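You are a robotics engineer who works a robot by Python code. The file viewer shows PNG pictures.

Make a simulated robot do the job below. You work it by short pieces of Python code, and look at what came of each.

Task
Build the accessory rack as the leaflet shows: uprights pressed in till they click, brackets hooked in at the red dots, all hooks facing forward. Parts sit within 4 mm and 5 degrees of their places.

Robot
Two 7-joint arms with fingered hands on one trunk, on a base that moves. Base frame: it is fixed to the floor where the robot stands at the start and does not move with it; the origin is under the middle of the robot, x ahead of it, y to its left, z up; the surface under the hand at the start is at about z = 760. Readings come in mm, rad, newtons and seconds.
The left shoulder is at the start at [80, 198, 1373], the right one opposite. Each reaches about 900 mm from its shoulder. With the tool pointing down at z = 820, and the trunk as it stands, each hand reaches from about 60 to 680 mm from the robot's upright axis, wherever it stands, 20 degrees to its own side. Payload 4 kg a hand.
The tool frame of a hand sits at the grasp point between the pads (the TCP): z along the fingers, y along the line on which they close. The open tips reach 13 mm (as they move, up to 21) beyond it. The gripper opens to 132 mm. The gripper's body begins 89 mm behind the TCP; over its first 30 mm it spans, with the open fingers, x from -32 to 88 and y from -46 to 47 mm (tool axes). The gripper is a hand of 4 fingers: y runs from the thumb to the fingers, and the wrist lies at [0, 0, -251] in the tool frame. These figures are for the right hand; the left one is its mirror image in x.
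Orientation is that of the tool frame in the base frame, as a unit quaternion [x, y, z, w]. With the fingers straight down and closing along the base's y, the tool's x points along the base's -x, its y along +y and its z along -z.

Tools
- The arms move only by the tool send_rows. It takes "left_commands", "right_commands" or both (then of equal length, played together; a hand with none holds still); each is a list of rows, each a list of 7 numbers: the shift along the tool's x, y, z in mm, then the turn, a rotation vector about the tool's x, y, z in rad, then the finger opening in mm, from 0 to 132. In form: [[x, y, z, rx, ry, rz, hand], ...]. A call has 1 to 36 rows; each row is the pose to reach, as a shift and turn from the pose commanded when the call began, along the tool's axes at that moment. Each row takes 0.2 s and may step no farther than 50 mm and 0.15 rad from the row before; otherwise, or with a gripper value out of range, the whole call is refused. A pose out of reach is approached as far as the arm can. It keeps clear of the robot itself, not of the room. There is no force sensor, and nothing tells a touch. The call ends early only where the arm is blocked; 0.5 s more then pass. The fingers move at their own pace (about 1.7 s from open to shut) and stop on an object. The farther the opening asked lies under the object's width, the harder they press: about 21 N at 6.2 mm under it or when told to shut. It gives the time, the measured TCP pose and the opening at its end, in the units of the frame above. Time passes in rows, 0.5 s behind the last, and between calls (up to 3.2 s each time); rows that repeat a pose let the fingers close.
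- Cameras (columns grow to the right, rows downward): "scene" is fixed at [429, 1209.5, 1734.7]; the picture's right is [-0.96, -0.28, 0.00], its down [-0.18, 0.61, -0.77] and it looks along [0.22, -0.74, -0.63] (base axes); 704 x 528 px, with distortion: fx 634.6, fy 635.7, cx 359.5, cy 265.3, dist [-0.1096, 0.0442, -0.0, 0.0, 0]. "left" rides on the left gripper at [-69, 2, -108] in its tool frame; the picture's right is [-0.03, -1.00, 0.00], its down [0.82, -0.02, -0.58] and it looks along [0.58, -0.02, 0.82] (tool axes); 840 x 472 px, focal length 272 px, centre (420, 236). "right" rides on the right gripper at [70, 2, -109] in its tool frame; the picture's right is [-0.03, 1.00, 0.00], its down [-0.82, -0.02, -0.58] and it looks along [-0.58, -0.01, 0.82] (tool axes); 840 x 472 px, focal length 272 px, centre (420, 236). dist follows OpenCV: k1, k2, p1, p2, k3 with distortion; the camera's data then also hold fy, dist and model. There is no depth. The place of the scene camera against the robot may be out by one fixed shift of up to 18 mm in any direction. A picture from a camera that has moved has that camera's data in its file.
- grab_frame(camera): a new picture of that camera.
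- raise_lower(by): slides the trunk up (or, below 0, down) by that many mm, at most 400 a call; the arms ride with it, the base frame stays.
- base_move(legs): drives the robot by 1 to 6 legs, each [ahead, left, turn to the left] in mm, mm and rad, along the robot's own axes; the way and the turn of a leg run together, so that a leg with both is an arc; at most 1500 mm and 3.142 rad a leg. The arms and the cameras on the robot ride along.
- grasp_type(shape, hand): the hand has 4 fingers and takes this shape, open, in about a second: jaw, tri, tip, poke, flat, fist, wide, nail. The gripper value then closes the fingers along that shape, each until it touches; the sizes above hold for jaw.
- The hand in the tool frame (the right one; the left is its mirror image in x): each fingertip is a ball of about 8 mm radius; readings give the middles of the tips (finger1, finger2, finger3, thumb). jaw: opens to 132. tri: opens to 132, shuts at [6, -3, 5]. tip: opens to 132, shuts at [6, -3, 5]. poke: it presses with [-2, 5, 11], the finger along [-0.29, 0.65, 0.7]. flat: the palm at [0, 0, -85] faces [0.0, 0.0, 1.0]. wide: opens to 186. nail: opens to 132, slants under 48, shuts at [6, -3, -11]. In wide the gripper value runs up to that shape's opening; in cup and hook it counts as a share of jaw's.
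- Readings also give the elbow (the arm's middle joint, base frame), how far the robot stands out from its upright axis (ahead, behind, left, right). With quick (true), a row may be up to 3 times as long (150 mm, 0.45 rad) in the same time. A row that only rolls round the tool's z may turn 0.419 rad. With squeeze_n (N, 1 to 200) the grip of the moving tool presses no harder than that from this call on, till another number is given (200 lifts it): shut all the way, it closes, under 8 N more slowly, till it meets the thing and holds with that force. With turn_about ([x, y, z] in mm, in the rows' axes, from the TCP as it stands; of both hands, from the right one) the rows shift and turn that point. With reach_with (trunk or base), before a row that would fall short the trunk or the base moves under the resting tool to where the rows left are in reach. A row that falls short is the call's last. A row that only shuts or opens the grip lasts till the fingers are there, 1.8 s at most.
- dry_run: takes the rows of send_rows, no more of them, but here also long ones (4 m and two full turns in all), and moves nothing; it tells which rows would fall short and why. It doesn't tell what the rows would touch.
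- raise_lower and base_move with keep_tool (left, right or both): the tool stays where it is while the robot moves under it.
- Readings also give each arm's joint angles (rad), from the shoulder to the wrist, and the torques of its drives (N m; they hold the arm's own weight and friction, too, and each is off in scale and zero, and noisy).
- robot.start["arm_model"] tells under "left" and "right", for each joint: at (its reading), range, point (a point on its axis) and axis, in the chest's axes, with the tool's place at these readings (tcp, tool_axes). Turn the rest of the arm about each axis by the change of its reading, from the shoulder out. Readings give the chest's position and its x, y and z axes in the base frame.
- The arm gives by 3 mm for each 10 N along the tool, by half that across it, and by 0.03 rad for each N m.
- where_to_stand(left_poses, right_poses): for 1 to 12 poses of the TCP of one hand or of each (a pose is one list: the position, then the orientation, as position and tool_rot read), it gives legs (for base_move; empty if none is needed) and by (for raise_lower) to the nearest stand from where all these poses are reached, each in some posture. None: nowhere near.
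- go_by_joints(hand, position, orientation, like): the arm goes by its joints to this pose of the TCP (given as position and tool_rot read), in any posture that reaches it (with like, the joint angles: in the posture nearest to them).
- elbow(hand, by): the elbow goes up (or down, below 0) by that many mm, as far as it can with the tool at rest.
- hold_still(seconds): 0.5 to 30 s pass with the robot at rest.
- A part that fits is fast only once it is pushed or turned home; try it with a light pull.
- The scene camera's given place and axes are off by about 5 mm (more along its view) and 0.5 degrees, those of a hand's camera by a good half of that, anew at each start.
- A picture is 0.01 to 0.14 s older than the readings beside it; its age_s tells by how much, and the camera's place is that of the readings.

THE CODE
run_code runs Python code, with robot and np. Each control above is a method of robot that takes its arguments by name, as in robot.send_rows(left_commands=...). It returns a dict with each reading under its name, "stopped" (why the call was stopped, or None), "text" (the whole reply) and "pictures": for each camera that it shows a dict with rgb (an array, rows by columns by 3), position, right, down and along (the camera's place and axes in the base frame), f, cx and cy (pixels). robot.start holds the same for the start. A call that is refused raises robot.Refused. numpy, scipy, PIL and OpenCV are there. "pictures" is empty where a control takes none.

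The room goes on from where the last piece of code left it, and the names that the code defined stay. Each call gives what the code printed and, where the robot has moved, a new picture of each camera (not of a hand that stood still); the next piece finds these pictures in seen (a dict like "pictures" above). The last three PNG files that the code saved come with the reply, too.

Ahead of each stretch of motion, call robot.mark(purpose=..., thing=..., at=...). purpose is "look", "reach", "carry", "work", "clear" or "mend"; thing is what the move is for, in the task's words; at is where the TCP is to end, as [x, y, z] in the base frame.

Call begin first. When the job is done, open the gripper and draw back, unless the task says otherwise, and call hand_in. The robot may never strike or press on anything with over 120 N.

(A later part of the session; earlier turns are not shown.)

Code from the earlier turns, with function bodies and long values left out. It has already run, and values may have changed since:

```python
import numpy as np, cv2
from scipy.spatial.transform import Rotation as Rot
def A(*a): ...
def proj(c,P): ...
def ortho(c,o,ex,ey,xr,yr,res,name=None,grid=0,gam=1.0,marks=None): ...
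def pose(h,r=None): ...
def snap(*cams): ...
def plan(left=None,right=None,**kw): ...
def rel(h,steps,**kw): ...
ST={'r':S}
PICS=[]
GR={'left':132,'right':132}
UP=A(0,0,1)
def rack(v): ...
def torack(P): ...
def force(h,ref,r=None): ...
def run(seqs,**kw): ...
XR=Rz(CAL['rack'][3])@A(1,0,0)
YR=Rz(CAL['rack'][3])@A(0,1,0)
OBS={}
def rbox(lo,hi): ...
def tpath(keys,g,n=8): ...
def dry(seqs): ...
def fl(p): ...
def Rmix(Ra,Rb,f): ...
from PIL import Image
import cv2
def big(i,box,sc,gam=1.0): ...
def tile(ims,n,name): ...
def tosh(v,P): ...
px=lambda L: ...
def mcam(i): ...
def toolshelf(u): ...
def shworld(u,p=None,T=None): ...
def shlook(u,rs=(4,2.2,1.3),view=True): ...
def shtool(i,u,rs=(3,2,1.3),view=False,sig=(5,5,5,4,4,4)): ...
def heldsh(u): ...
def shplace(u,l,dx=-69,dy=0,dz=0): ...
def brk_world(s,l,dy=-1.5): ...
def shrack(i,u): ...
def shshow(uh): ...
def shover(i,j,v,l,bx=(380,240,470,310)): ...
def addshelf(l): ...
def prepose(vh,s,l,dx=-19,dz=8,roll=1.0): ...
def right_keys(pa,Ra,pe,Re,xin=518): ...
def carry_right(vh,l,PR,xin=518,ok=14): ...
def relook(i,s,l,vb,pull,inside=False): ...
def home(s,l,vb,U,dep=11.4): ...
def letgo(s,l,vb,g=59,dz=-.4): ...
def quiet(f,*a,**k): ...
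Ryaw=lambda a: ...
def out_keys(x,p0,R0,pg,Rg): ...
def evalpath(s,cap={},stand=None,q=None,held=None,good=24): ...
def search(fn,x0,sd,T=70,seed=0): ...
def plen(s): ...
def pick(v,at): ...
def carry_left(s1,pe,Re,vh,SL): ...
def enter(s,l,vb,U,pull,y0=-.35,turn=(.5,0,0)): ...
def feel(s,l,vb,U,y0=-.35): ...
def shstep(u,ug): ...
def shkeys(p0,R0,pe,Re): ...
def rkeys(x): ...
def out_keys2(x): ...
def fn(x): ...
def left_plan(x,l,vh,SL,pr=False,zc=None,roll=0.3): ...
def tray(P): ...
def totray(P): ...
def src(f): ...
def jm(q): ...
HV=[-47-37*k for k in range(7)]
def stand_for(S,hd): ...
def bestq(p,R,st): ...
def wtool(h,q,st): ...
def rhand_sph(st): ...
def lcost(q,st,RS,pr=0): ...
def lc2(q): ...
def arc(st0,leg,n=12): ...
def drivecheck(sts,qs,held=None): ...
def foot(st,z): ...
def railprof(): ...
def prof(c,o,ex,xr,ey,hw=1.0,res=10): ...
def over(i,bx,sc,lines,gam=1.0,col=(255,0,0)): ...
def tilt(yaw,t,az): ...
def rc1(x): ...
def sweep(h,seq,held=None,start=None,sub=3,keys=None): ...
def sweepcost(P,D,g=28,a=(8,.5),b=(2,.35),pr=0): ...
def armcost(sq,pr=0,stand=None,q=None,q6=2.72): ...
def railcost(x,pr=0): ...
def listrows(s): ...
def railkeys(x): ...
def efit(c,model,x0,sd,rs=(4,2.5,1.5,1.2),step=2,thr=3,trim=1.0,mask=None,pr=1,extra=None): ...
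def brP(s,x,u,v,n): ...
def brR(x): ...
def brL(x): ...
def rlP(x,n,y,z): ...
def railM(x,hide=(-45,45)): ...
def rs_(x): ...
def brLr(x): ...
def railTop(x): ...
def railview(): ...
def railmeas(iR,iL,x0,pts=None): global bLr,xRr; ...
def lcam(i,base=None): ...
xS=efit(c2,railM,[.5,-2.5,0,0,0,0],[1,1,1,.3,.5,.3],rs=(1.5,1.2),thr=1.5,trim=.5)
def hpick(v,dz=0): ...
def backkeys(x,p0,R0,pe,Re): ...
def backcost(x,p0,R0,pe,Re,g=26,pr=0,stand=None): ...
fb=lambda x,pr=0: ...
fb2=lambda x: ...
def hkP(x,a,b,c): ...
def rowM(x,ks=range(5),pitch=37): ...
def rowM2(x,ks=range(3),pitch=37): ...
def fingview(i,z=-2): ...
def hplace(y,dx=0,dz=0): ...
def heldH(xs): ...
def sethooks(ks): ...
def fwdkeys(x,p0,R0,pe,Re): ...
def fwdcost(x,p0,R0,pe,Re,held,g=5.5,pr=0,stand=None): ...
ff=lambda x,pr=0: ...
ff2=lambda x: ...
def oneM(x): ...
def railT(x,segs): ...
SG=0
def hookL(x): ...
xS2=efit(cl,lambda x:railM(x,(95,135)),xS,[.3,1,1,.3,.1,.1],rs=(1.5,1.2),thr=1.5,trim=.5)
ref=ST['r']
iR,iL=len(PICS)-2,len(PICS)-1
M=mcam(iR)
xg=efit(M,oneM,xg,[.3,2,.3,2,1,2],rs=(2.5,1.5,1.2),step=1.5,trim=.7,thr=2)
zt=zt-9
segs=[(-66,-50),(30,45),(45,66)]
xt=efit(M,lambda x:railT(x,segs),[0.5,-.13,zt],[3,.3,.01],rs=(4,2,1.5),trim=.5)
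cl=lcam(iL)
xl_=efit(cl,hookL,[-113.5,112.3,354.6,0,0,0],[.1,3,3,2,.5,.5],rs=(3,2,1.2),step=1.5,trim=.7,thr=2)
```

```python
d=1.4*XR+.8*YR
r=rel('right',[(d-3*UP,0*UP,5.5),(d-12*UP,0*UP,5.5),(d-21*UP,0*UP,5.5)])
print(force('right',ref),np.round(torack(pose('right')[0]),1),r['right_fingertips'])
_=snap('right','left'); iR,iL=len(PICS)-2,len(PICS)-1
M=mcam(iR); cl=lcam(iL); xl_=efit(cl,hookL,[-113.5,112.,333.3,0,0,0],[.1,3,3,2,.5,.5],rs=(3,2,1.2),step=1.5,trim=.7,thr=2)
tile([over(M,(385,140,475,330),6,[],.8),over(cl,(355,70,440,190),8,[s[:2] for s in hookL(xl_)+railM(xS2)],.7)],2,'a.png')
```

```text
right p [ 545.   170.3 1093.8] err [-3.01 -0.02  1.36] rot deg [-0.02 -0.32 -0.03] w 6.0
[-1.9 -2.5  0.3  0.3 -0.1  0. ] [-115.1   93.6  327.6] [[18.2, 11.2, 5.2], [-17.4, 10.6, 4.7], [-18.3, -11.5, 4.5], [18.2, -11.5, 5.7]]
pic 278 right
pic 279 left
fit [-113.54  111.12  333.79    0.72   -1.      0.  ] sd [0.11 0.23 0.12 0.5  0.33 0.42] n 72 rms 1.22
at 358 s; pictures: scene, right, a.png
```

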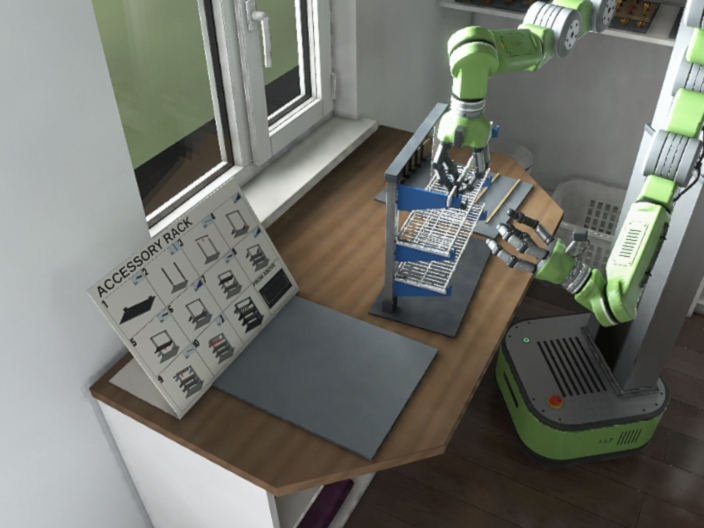

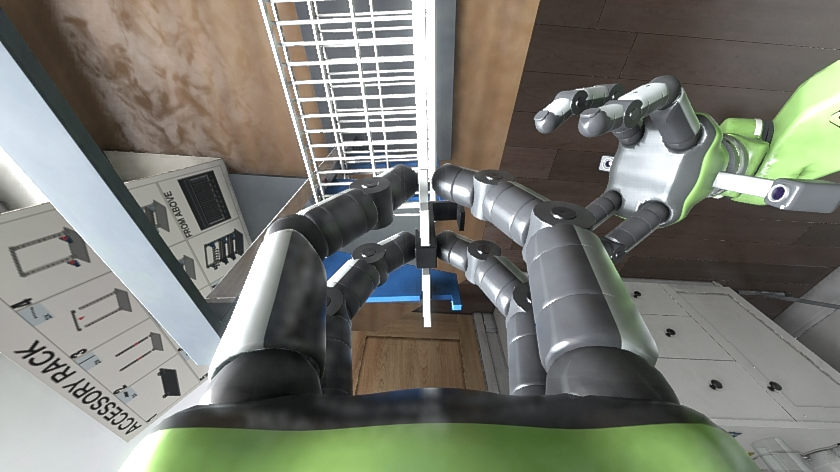

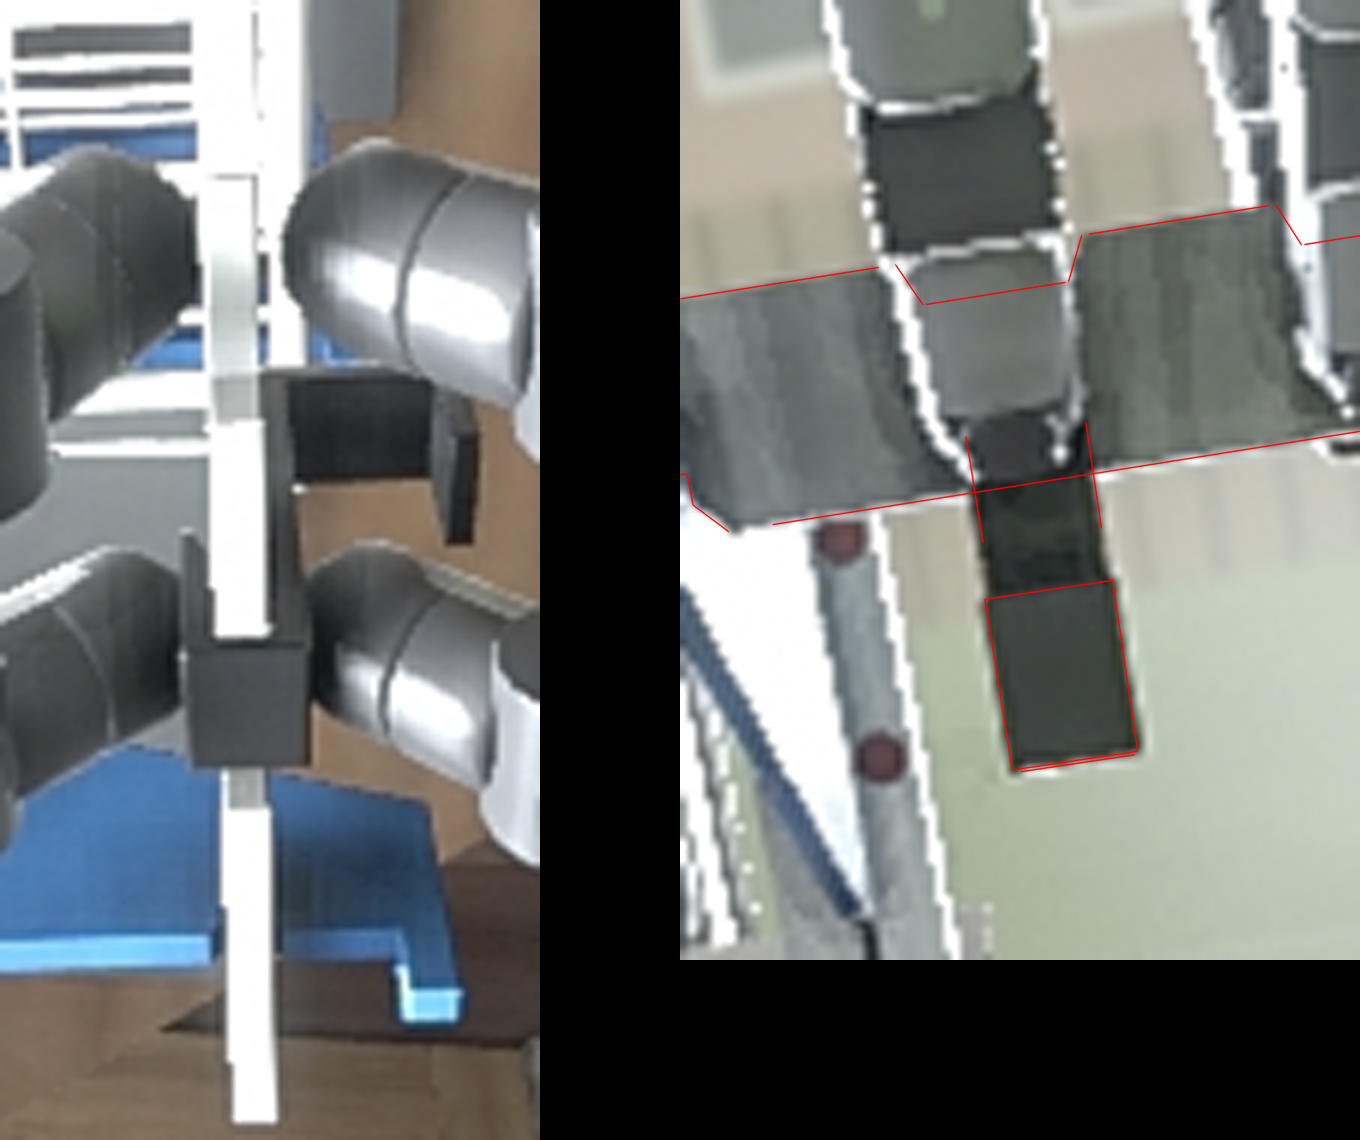

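```python
def sethung(ks):
    for k in ks: OBS['hk%d'%k]=rbox((-137,38*k-2-6,285),(-108.5,38*k-2+6,333.5))
sethung([3])
p0,R0=pose('right'); pe,Re=hpick(-65.5,30); GR['right']=26
x0=A(540,-60,1160,-97,14,55, 680,-225,1030,-103,0,39, -20,5)
fb=lambda x,pr=0: backcost(x,p0,R0,pe,Re,pr=pr)
fb2=lambda x: fb(x)+max(0,-x[10])**2*.5
print(fb(x0,1)); xb=search(fb2,x0,[12,12,12,3,4,10]*2+[8,8],T=88,seed=2); fb(xb,1)
sq=plan(right=tpath(backkeys(xb,p0,R0,pe,Re),26)); listrows(sq['right']); GR['right']=5.5
```

```text
mid-way: ['hand/upR 27@10', 'hand/bar 19@10', 'hand/br-12 27@9', 'hand/railS 32@8', 'hand/hk3 38@2']
right rows 21 {'err': 0.06, 'dq': 0.28, 'q6': 1.74, 'lim': 0.11} q [ 0.21  0.29  0.53  0.62  2.61  1.74 -0.05]
  clear: right/finger/hk3 3@0; right/finger/railS 12@0; right/finger/hooks 13@20; right/finger/bar 19@9; right/finger/board 21@20; right/column 24@12; right/finger/upR 26@9; right/finger/br-12 29@9; arms 91@(0, 'finger', 'finger')
485.5126716592831
tries 171 cost 423.2 [536.49, -67.05, 1160.91, -97.66, 13.25, 51.42, 666.16, -215.28, 1032.5, -101.84, -1.74, 46.7, -19.46, 8.57]
mid-way: ['hand/upR 31@10', 'hand/bar 25@10', 'hand/br-12 27@9', 'hand/railS 31@9', 'hand/hk3 39@2']
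right rows 21 {'err': 0.05, 'dq': 0.28, 'q6': 1.75, 'lim': 0.1} q [ 0.21  0.3   0.5   0.66  2.6   1.75 -0.05]
  clear: right/finger/hk3 3@0; right/finger/railS 12@0; right/finger/hooks 13@20; right/finger/board 21@20; right/finger/bar 24@9; right/column 28@12; right/finger/br-12 29@9; arms 91@(0, 'finger', 'finger')
[ 545.  167. 1117.] [-115.   91.  351.] -97 0 26
[ 542.  147. 1148.] [-116.   70.  382.] -97 1 26
[ 538.  118. 1170.] [-116.   41.  403.] -97 4 26
[ 534.   82. 1180.] [-115.    5.  414.] -97 6 26
[ 532.   44. 1182.] [-114.  -33.  416.] -97 9 26
[ 531.    6. 1178.] [-110.  -71.  412.] -97 11 26
[ 533.  -32. 1171.] [-104. -108.  404.] -97 13 26
[ 538.  -68. 1160.] [ -94. -144.  393.] -97 13 26
[ 549. -102. 1146.] [ -80. -176.  379.] -98 12 26
[ 565. -132. 1129.] [ -60. -204.  363.] -98 10 26
[ 586. -158. 1109.] [ -37. -227.  343.] -99 7 26
[ 610. -179. 1087.] [ -11. -245.  321.] -100 4 26
[ 635. -196. 1064.] [  16. -260.  298.] -101 1 26
[ 660. -211. 1039.] [  43. -272.  273.] -102 1 26
[ 684. -226. 1012.] [  68. -284.  246.] -102 2 26
[ 707. -239.  984.] [  93. -294.  218.] -103 2 26
[ 728. -251.  954.] [ 115. -304.  188.] -104 1 26
[ 747. -261.  923.] [ 135. -312.  156.] -104 1 26
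[ 763. -269.  891.] [ 152. -318.  125.] -105 0 26
[ 776. -275.  863.] [ 166. -322.   97.] -105 0 26
[ 781. -277.  851.] [ 171. -324.   85.] -105 0 26
at 358 s; pictures: none, as the robot has not moved
```

```python
robot.mark(purpose='clear',thing='hook',at=fl(p0+24*UP))
r=rel('right',[(0*UP,0*UP,26)])
robot.mark(purpose='reach',thing='hooks',at=fl(hpick(-65.5)[0]))
p0,R0=pose('right'); sq=plan(right=tpath(backkeys(xb,p0,R0,pe,Re),26))
r=run(sq); print(np.round(r['right_joint angles'],2),np.round(totray(pose('right')[0]),1))
_=snap('right','left'); iR,iL=len(PICS)-2,len(PICS)-1
def rowM(x,ks=range(2),pitch=37):
    L=[]
    for k in ks:
        f=lambda a,b,c=0: hkP(x,a-pitch*k,b,c)
        L+=[(f(6,-5),f(6,5)),(f(-6,-5),f(-6,5)),(f(-6,-5),f(6,-5)),(f(-6,5),f(6,5)),(f(6,-5),f(6,-5,12)),(f(6,7,48.5),f(6,20,48.5))]
    return L
def guess(v):
    o=tray(A(163.5,v,824.7)); p,T=pose('right'); return np.r_[T.T@(o-p),0,0,0]
M=mcam(iR); x0=guess(HV[1]); print(x0); xh=efit(M,lambda x:rowM(x,(-1,0,1)),x0,[3,3,3,.5,.5,1],rs=(4,2.5,1.2),step=1.5,trim=1,thr=2)
cl=lcam(iL); xl_=efit(cl,hookL,[-113.5,111.5,333.2,0,0,0],[.1,3,3,2,1,.5],rs=(3,2,1.2),step=1.5,trim=.7,thr=2)
tile([over(M,(390,20,470,260),5,[s[:2] for s in rowM(xh,(-1,0,1))],.6),over(cl,(355,70,440,190),8,[s[:2] for s in hookL(xl_)+railM(xS2)],.7)],2,'a.png')
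```

```text
right p [ 543.4  170.7 1092.1] err [-4.61  0.38 -0.34] rot deg [-0.09 -0.24 -0.03] w 25.2
right err [ 0.94  0.14 -0.8 ] rot deg [0.09 0.07 0.27] w 24.7
[ 0.21  0.29  0.54  0.63  2.6   1.76 -0.06] [164.4 -65.1 850.2]
pic 280 right
pic 281 left
[18.9   0.92 25.48  0.    0.    0.  ]
fit [17.15  3.35 24.76  1.08  0.3   0.14] sd [0.05 0.03 0.14 0.53 0.08 0.06] n 168 rms 1.0
fit [-113.55  112.69  332.64   -0.29   -0.92   -0.16] sd [0.11 0.33 0.11 0.56 0.31 0.47] n 73 rms 1.28
at 364 s; pictures: scene, right, a.png
```

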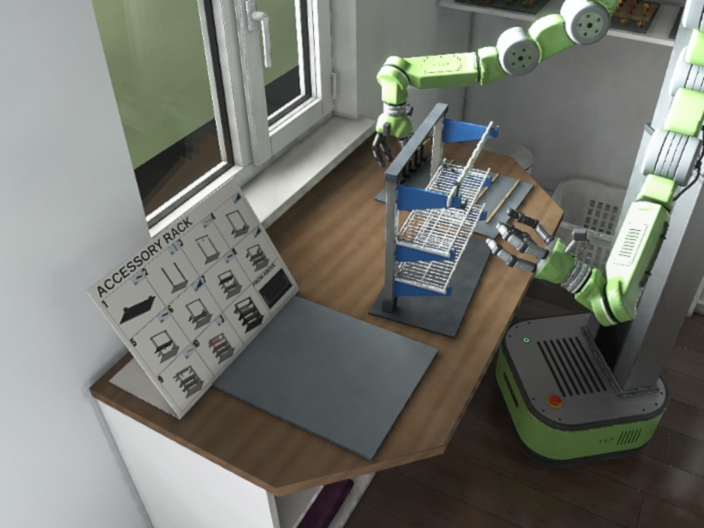

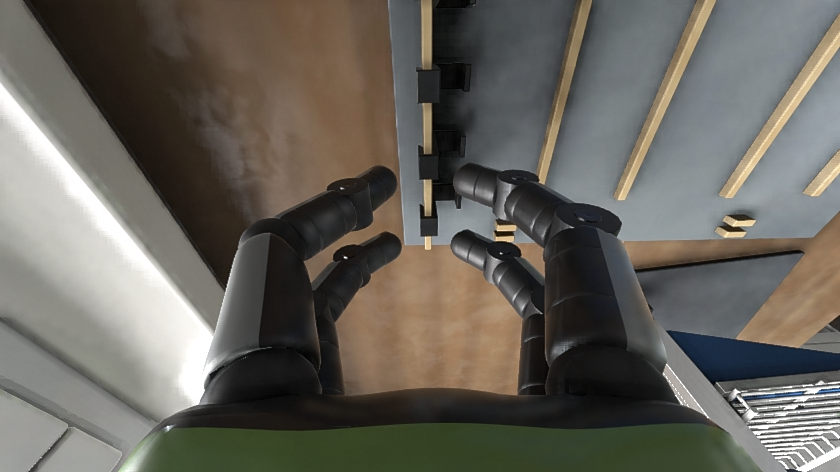

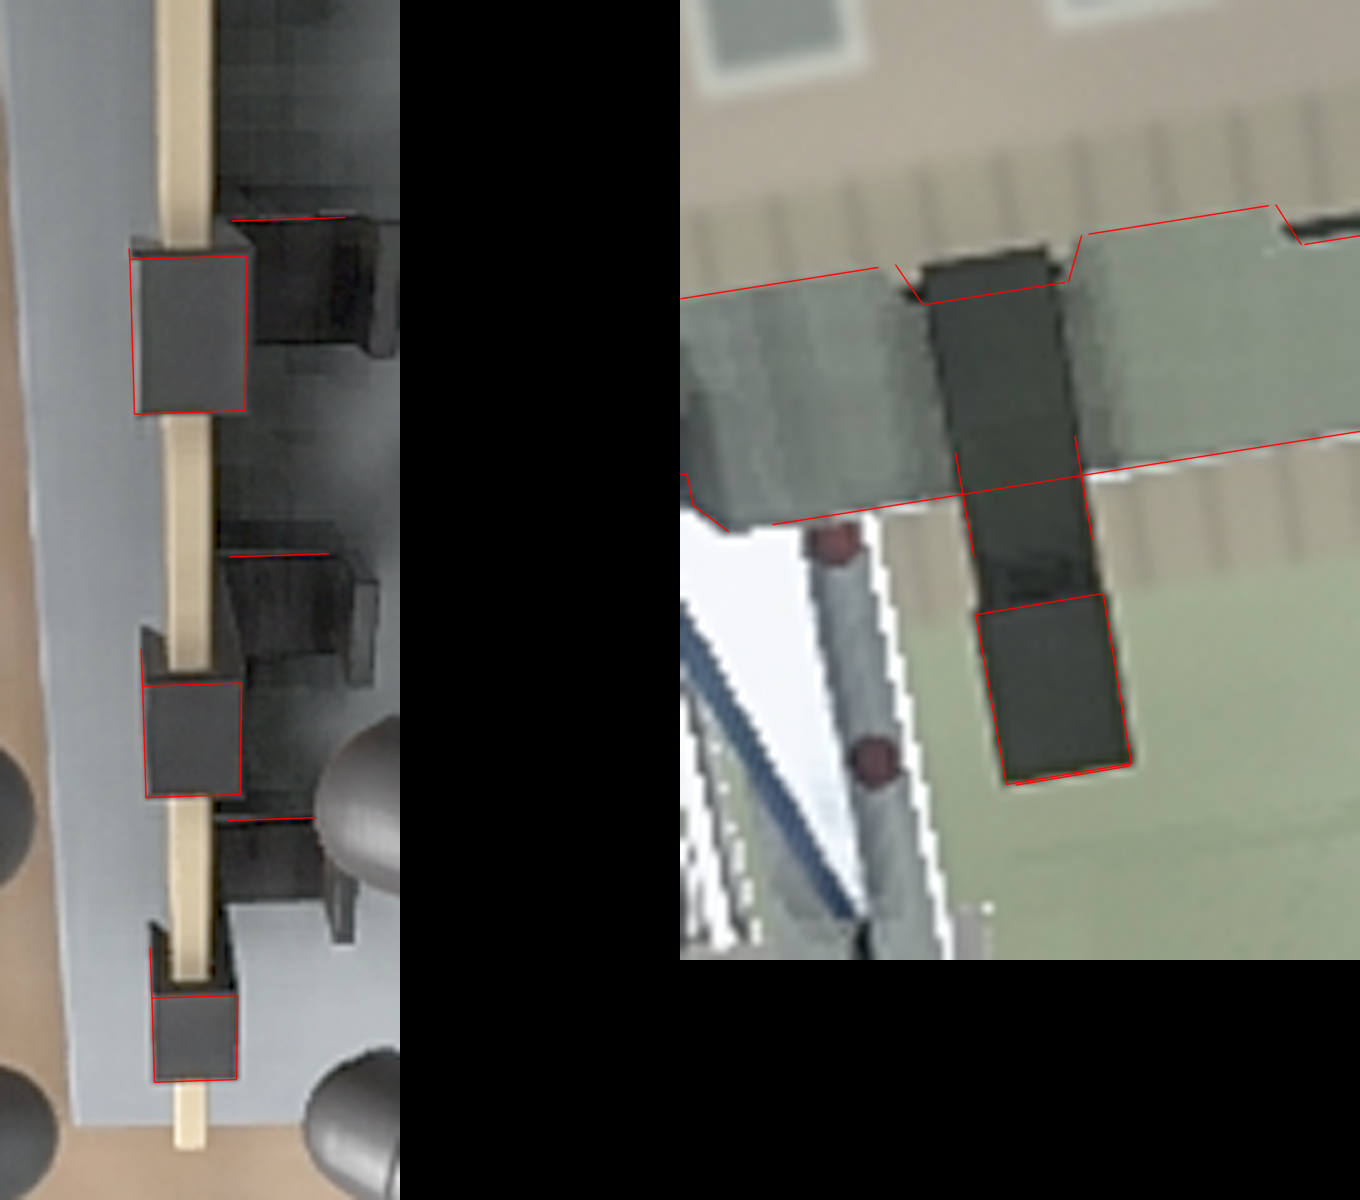

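```python
def hookgrab(xh):
    p,T=pose('right'); d=T@(xh[:3]-A(18.5,.9,-5.9)); w_=T@A(0,0,xh[5]); print(d,w_)
    r=rel('right',[(d*A(.8,.8,.55),w_,24),(d,w_,20),(d,w_,5.5),(d,w_,5.5)],squeeze_n=7)
    print(np.round(totray(pose('right')[0]),1),r['right_fingertips'],r['right_gripper_width'])
    _=snap('right'); M=mcam(len(PICS)-1)
    def m(x):
        L=[]
        for k in range(2):
            f=lambda a,b,c=0: hkP(x,a-37*k,b,c)
            L+=[(f(6,-5),f(6,5)),(f(-6,-5),f(-6,5)),(f(-6,-5),f(6,-5)),(f(-6,5),f(6,5)),(f(6,7,48.5),f(6,17,48.5))]
        return L
    xg=efit(M,m,[18.5,.9,-5.9,0,0,0],[3,3,3,.5,.5,1],rs=(4,2,1.2),step=1.5,trim=1,thr=2)
    tile([over(M,(380,110,480,290),7,[s[:2] for s in m(xg)],.55)],1,'a.png'); return xg
xg=hookgrab(xh)
```

```text
[ -2.06   1.98 -30.65] [-0.    0.   -0.14]
right p [ 779.4 -275.4  818.7] err [ 0.3  -0.04 -1.65] rot deg [0.09 0.07 0.41] w 8.2
[161.3 -64.1 818.7] [[18.2, 11.1, 3.9], [-18.0, 11.9, 4.7], [-18.1, -11.3, 4.4], [18.0, -10.8, 5.6]] 8.2
pic 282 right
fit [19.14  1.16 -6.71 -0.16 -0.11 -0.21] sd [0.09 0.04 0.16 0.47 0.08 0.1 ] n 133 rms 1.1
at 366 s; pictures: scene, right, a.png
```

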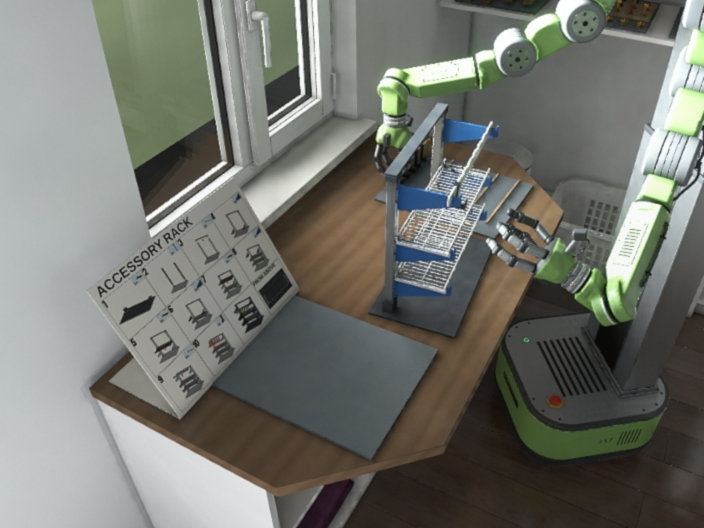

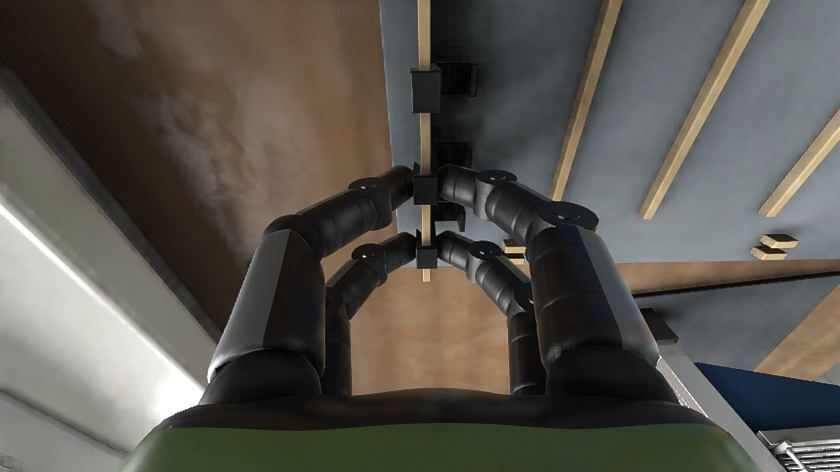

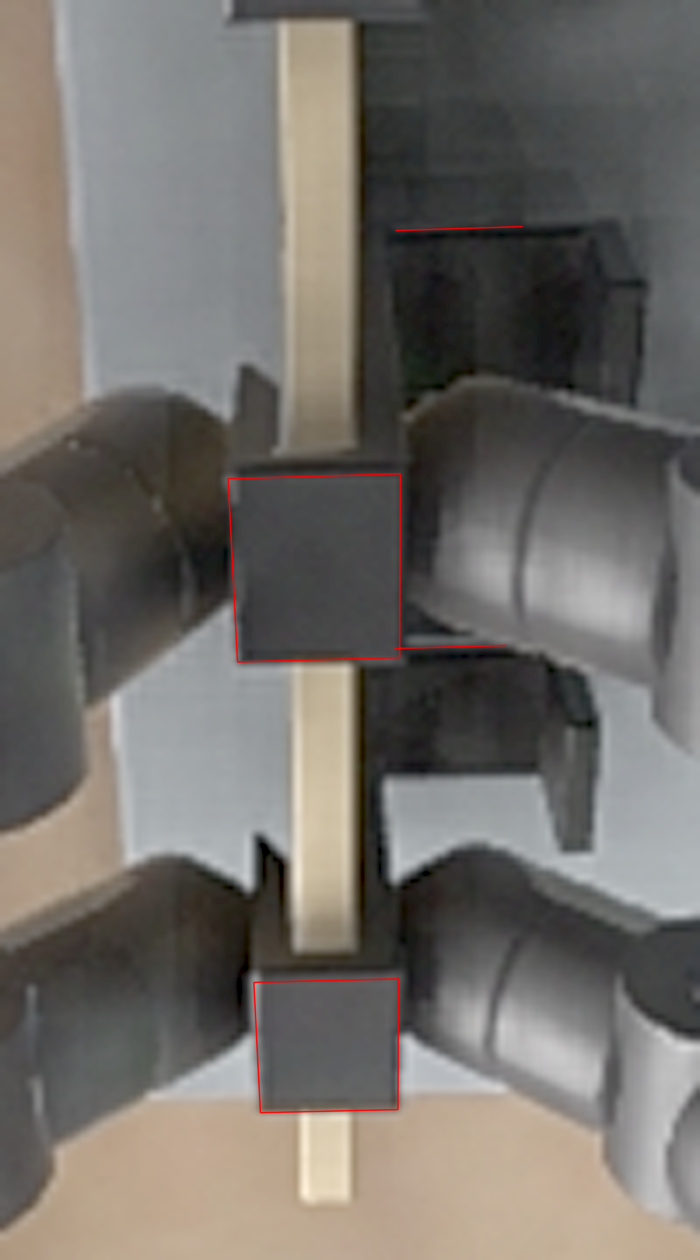

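```python
sethooks(range(2,6)); hH=heldH([-18.5,18.5]); RX=-114.3
def fwdkeys(x,p0,R0,pe,Re):
    return [(p0,R0),(p0+12*UP,R0),(p0+28*UP,R0),(p0+A(x[12],x[13],70),Rmix(R0,tilt(*x[3:6]),.1))]+[(A(x[6*j:6*j+3]),tilt(*x[6*j+3:6*j+6])) for j in range(2)]+[(pe+x[14]*XR+x[15]*YR+x[16]*UP,Rmix(Re,tilt(*x[9:12]),.25)),(pe,Re)]
p0,R0=pose('right'); pe,Re=hplace(57.5,-11,25)
ff=lambda x,pr=0: fwdcost(x,p0,R0,pe,Re,hH,pr=pr); ff2=lambda x: ff(x)+max(0,-x[14]-18)*3
x0=A(690,-225,1040,-100,0,60, 560,-140,1176,-96,18,48, -8,5, -10,-15,20)
print(ff(x0,1)); xf=search(ff2,x0,[10,10,10,3,3,10]*2+[5,5,5,10,6],T=88,seed=3); print(ff(xf,1))
sq=plan(right=tpath(fwdkeys(xf,p0,R0,pe,Re),5.5)); listrows(sq['right'])
P,D=sweep('right',sq['right'],hH); print({k:(round(d.min()),round(d.argmin()/3)) for k,d in D.items() if d.min()<24})
```

```text
mid-way: ['hand/railS 40@18', 'held/br-12 32@14', 'held/board 16@2', 'held/railS 18@18', 'held/hooks 32@2']
right rows 21 {'err': 1.62, 'dq': 0.24, 'q6': 1.73, 'lim': 0.03} q [-0.72  0.69  0.62  0.68  2.06  2.63  0.18]
  clear: right/finger/railS 5@20; right/finger/board 7@0; right/column 21@7; right/finger/hooks 27@0; right/finger/hk3 27@20; arms 101@(20, 'finger', 'finger')
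1032.6470154587507
tries 146 cost 365.9 [686.87, -191.11, 1032.34, -95.61, -0.15, 50.07, 551.14, -115.93, 1173.82, -97.55, 19.15, 57.63, -20.2, 14.61, -8.02, -4.48, 25.44]
mid-way: ['hand/bar 36@10', 'hand/board 40@2', 'held/upR 36@10', 'held/bar 31@10', 'held/br-12 27@11', 'held/board 18@2', 'held/railS 22@18', 'held/hooks 34@2']
right rows 21 {'err': 0.05, 'dq': 0.22, 'q6': 1.73, 'lim': 0.1} q [-0.72  0.66  0.72  0.57  2.12  2.55  0.25]
  clear: right/finger/railS 5@20; right/finger/board 7@0; right/finger/hooks 27@0; right/finger/hk3 27@20; right/column 29@8; arms 101@(20, 'finger', 'finger')
365.94060285124743
[ 779. -275.  842.] [ 169. -322.   76.] -105 0 6
[ 765. -265.  876.] [ 154. -313.  109.] -104 0 6
[ 749. -251.  907.] [ 136. -301.  141.] -103 0 6
[ 732. -234.  938.] [ 117. -287.  172.] -101 1 6
[ 717. -218.  970.] [ 101. -272.  204.] -99 1 6
[ 702. -203. 1002.] [  84. -259.  236.] -97 1 6
[ 684. -191. 1035.] [  65. -250.  268.] -96 0 6
[ 663. -183. 1066.] [  43. -244.  299.] -95 3 6
[ 639. -176. 1095.] [  18. -240.  329.] -95 6 6
[ 612. -167. 1122.] [  -9. -234.  356.] -95 11 6
[ 586. -152. 1146.] [ -37. -222.  379.] -96 15 6
[ 563. -129. 1165.] [ -63. -202.  398.] -96 18 6
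[ 545.  -99. 1178.] [ -84. -173.  412.] -96 20 6
[ 532.  -63. 1186.] [-101. -140.  420.] -97 20 6
[ 524.  -26. 1190.] [-114. -104.  423.] -97 19 6
[ 518.   13. 1190.] [-124.  -66.  423.] -97 18 6
[ 515.   51. 1185.] [-131.  -28.  419.] -97 16 6
[ 516.   87. 1174.] [-134.    8.  408.] -97 12 6
[ 520.  116. 1156.] [-133.   37.  390.] -97 7 6
[ 527.  132. 1132.] [-128.   54.  366.] -97 2 6
[ 532.  133. 1119.] [-124.   55.  353.] -97 0 6
{('hand', 'board'): (-1, 0), ('hand', 'railS'): (5, 21), ('held', 'table'): (22, 0), ('held', 'tray'): (15, 0), ('held', 'board'): (-5, 0), ('held', 'railS'): (6, 21)}
at 366 s; pictures: none, as the robot has not moved
```

```python
def straight_start(sq,p0,R0,g=5.5):
    s=sq['right']; k=next(i for i,a in enumerate(s) if a[0][2]-p0[2]>45)
    return {'right':[(p0+14*UP,R0,g),(p0+34*UP,R0,g)]+s[k:]}
pe,Re=hplace(57.5,-11,28); sq=straight_start(plan(right=tpath(fwdkeys(xf,p0,R0,pe,Re),5.5)),p0,R0); dry(sq)
robot.mark(purpose='carry',thing='hooks',at=fl(hplace(57.5)[0]))
r=run(sq); print(np.round(r['right_joint angles'],2),np.round(torack(pose('right')[0]),1),r['right_fingertips'])
_=snap('right','left'); iR,iL=len(PICS)-2,len(PICS)-1
tile([big(iR,(380,120,490,300),6,.6),big(iL,(370,20,520,180),7,.7)[:,:1000]],2,'a.png')
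```

```text
DRY ['every row is in reach']
right err [4.68 1.94 0.86] rot deg [ 0.31 -0.18 -0.19] w 8.1
[-0.71  0.66  0.77  0.49  2.17  2.48  0.3 ] [-119.7   57.7  357.1] [[18.2, 11.1, 3.9], [-18.0, 11.9, 4.7], [-18.1, -11.3, 4.4], [18.0, -10.8, 5.6]]
pic 283 right
pic 284 left
at 372 s; pictures: scene, right, a.png
```

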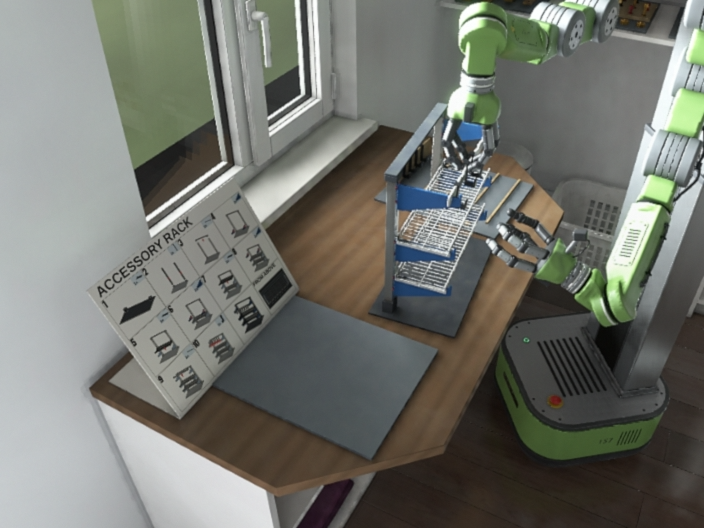

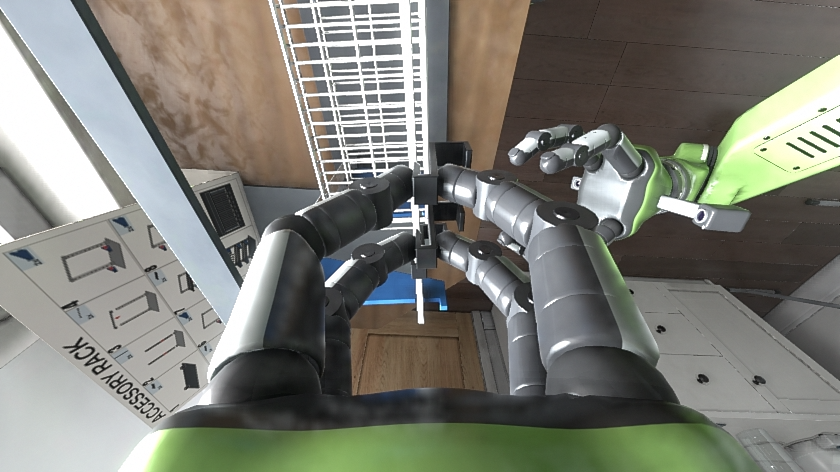

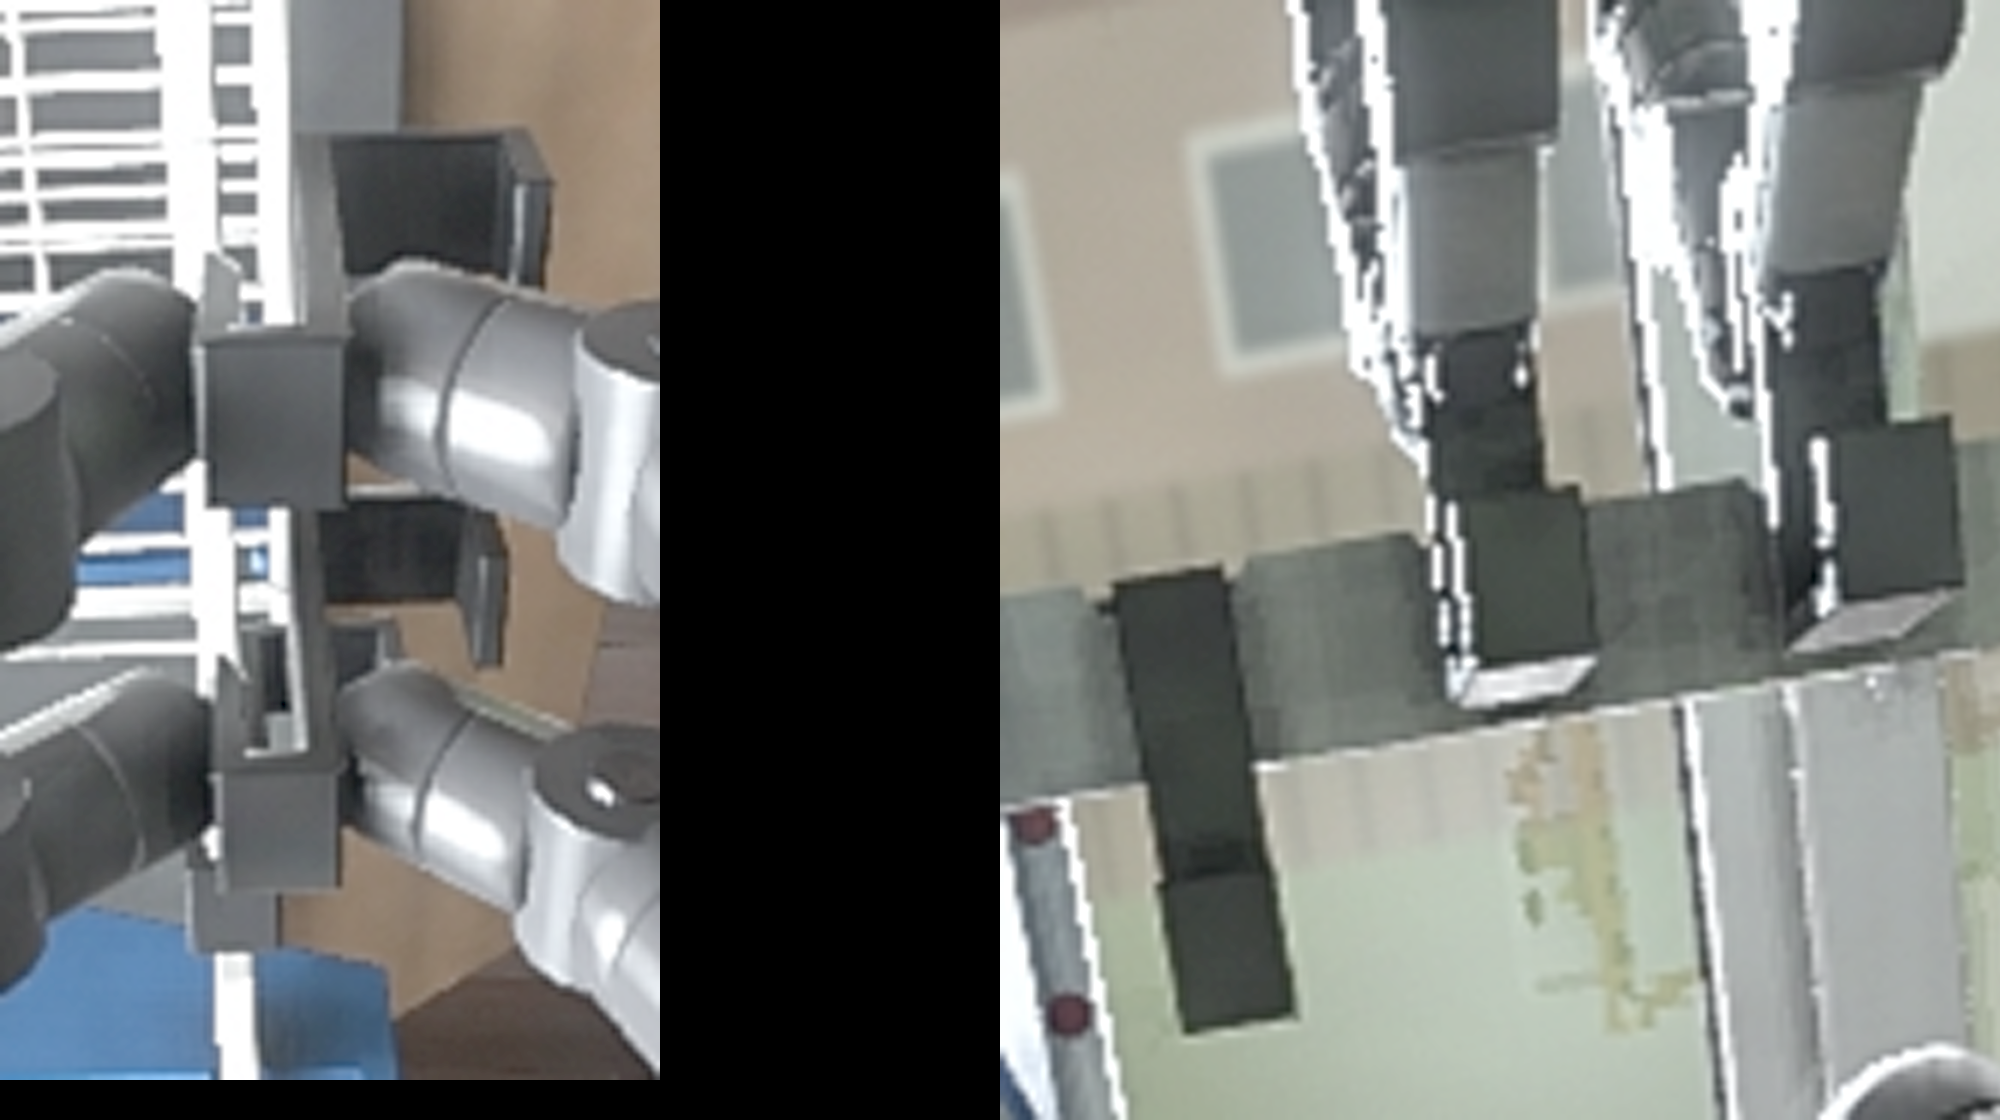

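```python
def oneM(x):
    f=lambda a,b,c=0: hkP(x,a,b,c)
    return [(f(-6,-5),f(-6,5)),(f(-6,-5),f(6,-5)),(f(-6,5),f(6,5)),(f(6,5,48.5),f(6,17,48.5)),(f(6,5,24),f(6,5,45)),(f(6,23.3,33),f(0,23.3,33)),(f(6,-2.5,4),f(6,-2.5,14)),(f(6,2.5,4),f(6,2.5,20))]
def hookL(x):
    R=Rot.from_rotvec(np.radians(x[3:6])).as_matrix(); f=lambda y,b,c: rack(x[:3]+R@A(-b,y,-c))
    return [(f(-6,23.3,33),f(-6,23.3,48.5)),(f(6,23.3,48.5),f(-6,23.3,48.5)),(f(4,23.3,33),f(-6,23.3,33)),(f(-6,5,18),f(-6,5,28)),(f(6,2.5,48.5),f(-6,2.5,48.5)),(f(6,2.5,24),f(6,2.5,46))]
def railM2(x,skip):
    L=railM(x,(900,901)); out=[]
    for sg in L:
        y=(torack(sg[0])[1]+torack(sg[1])[1])/2; hw=abs(torack(sg[0])[1]-torack(sg[1])[1])/2
        out.append(sg)
    return [sg for sg,k in zip(L,skip) if k]
def hookmeas(ks,xg,yt,segs,rs=(3,2,1.5),hid=None):
    """ks: notch numbers (far, near)"""
    global xS2,HG,XT,XL
    M=mcam(iR); HG=[efit(M,oneM,A(xg[0]-37*j,*xg[1:3],0,0,0),[.3,2,.3,2,1,1],rs=(2.5,1.5,1.2),step=1.5,trim=.7,thr=2,pr=0) for j in(1,0)]
    zt=torack(pose('right')[0])[2]-335
    XT=efit(M,lambda x:railT(x,segs),[yt,-.15,zt],[3,.5,.01],rs=rs,trim=.5,pr=0)
    cl=lcam(iL); y0=[(torack(a)[1]+torack(b)[1])/2 for a,b in railM(xS2,(900,901))]
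    keep=[not(38*ks[1]-32<y<(hid or 38*ks[0]+16)) for y in y0]
    xS2=efit(cl,lambda x:railM2(x,keep),xS2,[.2,1,1,.3,.1,.1],rs=(2,1.5,1.2),thr=1.5,trim=.5,pr=0); XL=[]
    for k,g in zip(ks,HG):
        gap=g[1]-np.radians(g[3])*16-(XT[0]+g[0]*np.radians(XT[1]))
        xl=efit(cl,hookL,[-113+xS2[0]-gap,xS2[1]+38*k,335+zt-g[2],0,-g[3],0],[.05,3,3,1.5,.2,.3],rs=(3.5,2,1.2),step=1.5,trim=.7,thr=2,pr=0); XL.append(xl)
        print('notch',k,'tool',np.round(g,1),'| forward of rail %.1f'%gap,'left of notch %.1f'%(xl[1]-xS2[1]-38*k),'(bottom %.1f)'%(xl[1]+48*np.radians(xl[3])-xS2[1]-38*k),'above seat %.1f'%(xl[2]-(335+xS2[2]+38*k*np.radians(xS2[3])-1.5)),'by arm %.1f'%(zt-g[2]+1.5))
    print('rail in tool',np.round(XT,2),'rail',np.round(xS2,2))
    u=proj(cl,rack(A(-120,38*np.mean(ks),335))); x0=int(u[0])-75; y0=max(0,int(u[1])-55)
    tile([over(M,(380,40,490,340),4,[s[:2] for s in oneM(HG[0])+oneM(HG[1])+railT(XT,segs)],.7),over(cl,(x0,y0,x0+150,y0+130),6,[s[:2] for s in hookL(XL[0])+hookL(XL[1])+railM2(xS2,keep)],.7)],2,'a.png')
hookmeas((2,1),xg,-4.5,[(-104,-70),(32,48),(48,66)],hid=125)
```

```text
notch 2 tool [-17.6   1.2  -6.6  -0.1  -1.2  -2.4] | forward of rail 5.7 left of notch 1.9 (bottom -0.2) above seat 29.6 by arm 30.2
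notch 1 tool [18.9  1.1 -7.  -1.8  0.5 -0.2] | forward of rail 6.3 left of notch 1.8 (bottom 0.1) above seat 34.5 by arm 30.5
rail in tool [-4.53 -0.38 22.06] rail [-0.75 -1.65 -0.48  0.07  0.18  0.08]
at 372 s; pictures: a.png
```

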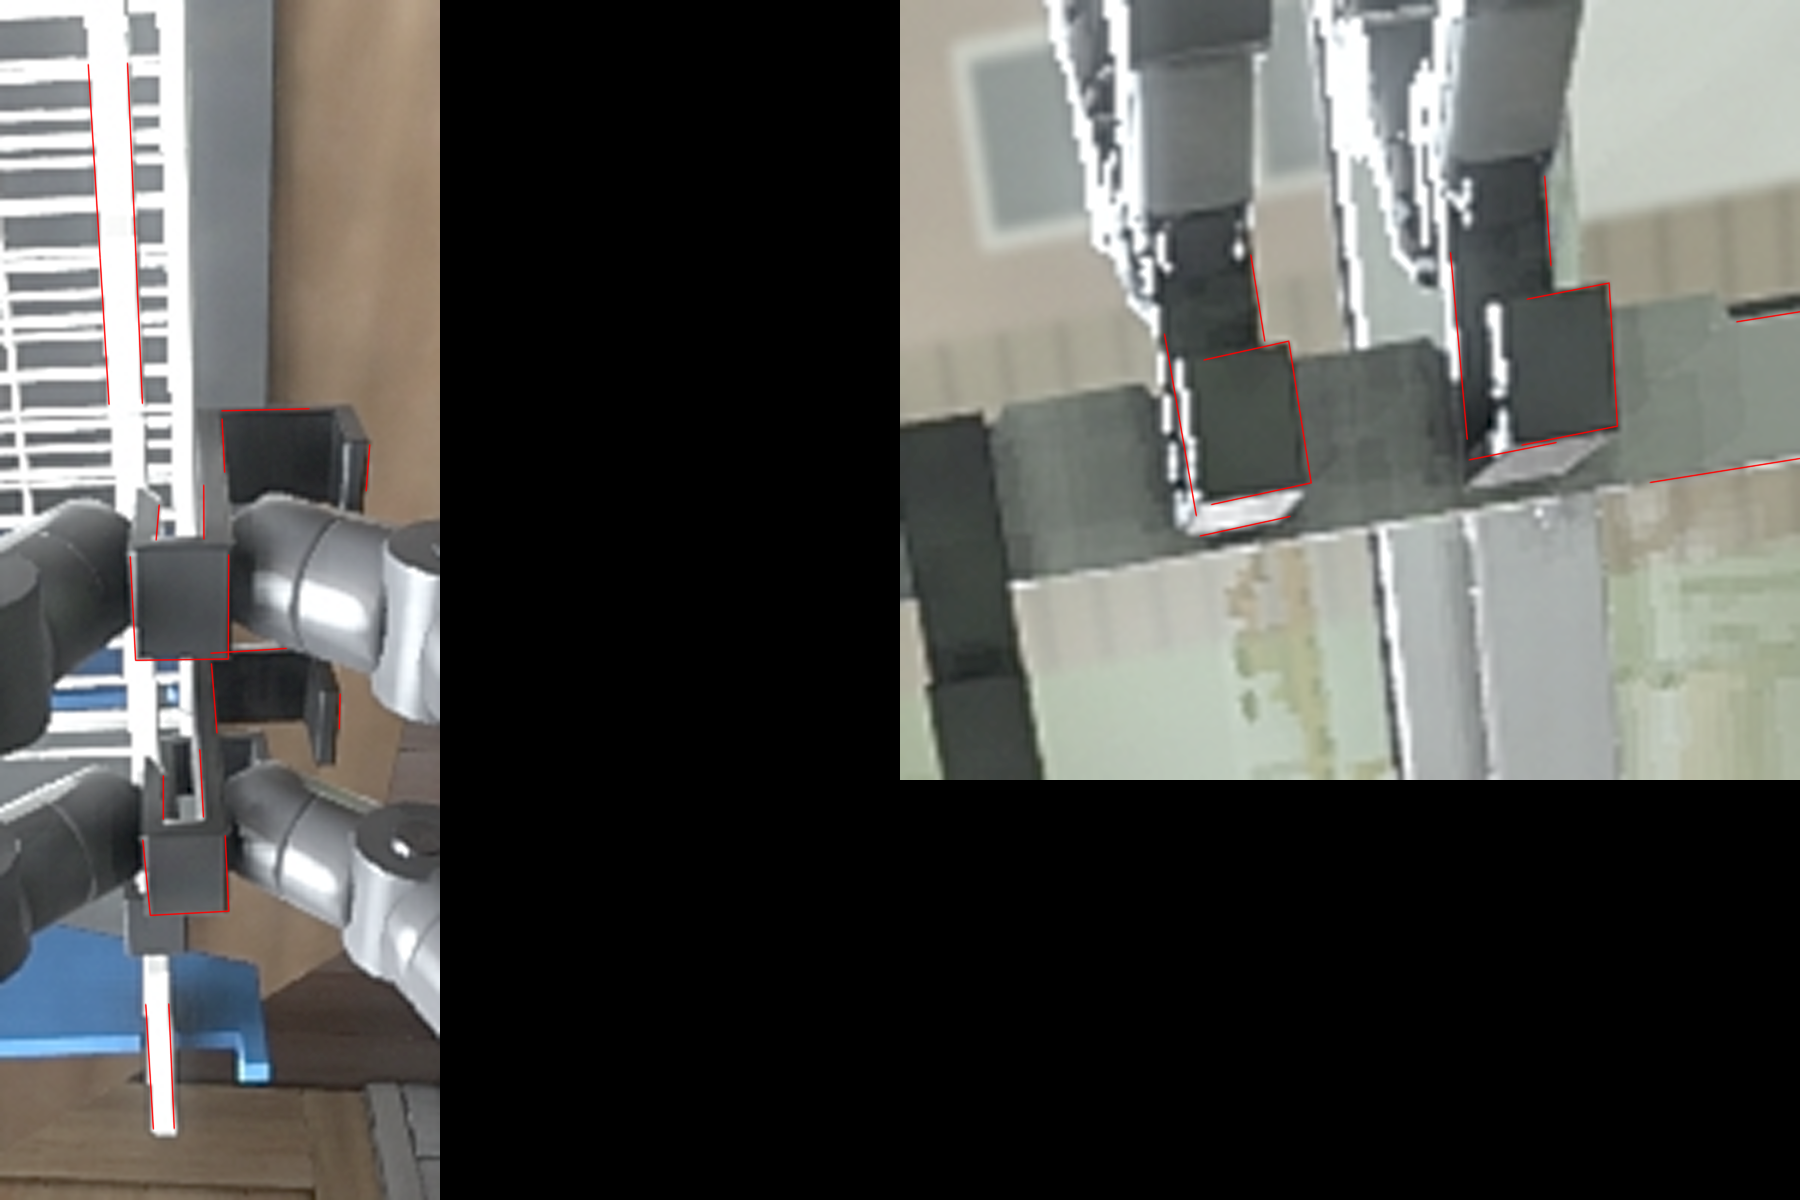

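```python
def railstrip(name='a.png'):
    M=mcam(iR); t=np.radians(XT[1]); o=np.array(ortho(M,A(0,XT[0],XT[2]),A(1,t,0),A(0,-1,0),(-130,80),(-8,8),8,grid=10,gam=6.0))
    cl=lcam(iL); yc=torack(pose('right')[0])[1]
    o2=np.array(ortho(cl,rack(A(-113+xS2[0]-GAP-5,xS2[1],335+xS2[2])),-YR,UP,(-yc-60,-yc+60),(-55,40),8,grid=0,gam=.7))
    o3=np.array(ortho(cl,rack(A(-113+xS2[0]-2,xS2[1],335+xS2[2])),-YR,UP,(-yc-60,-yc+60),(-55,40),8,grid=0,gam=.7))
    for im in(o2,o3):
        for k in range(-3,4):
            for e in(-6,6): x=int((-38*k+e+yc+60)*8); cv2.line(im,(x,0),(x,760),(255,0,0),1)
        cv2.line(im,(0,int(41.5*8)),(960,int(41.5*8)),(0,255,0),1)
    im=np.zeros((128+760,1920,3),np.uint8); im[:o.shape[0],:o.shape[1]]=o[:128]; im[128:128+o2.shape[0],:960]=o2[:760,:960]; im[128:128+o3.shape[0],960:]=o3[:760,:960]; Image.fromarray(im).save(name)
GAP=6; railstrip()
```

```text
at 372 s; pictures: a.png
```

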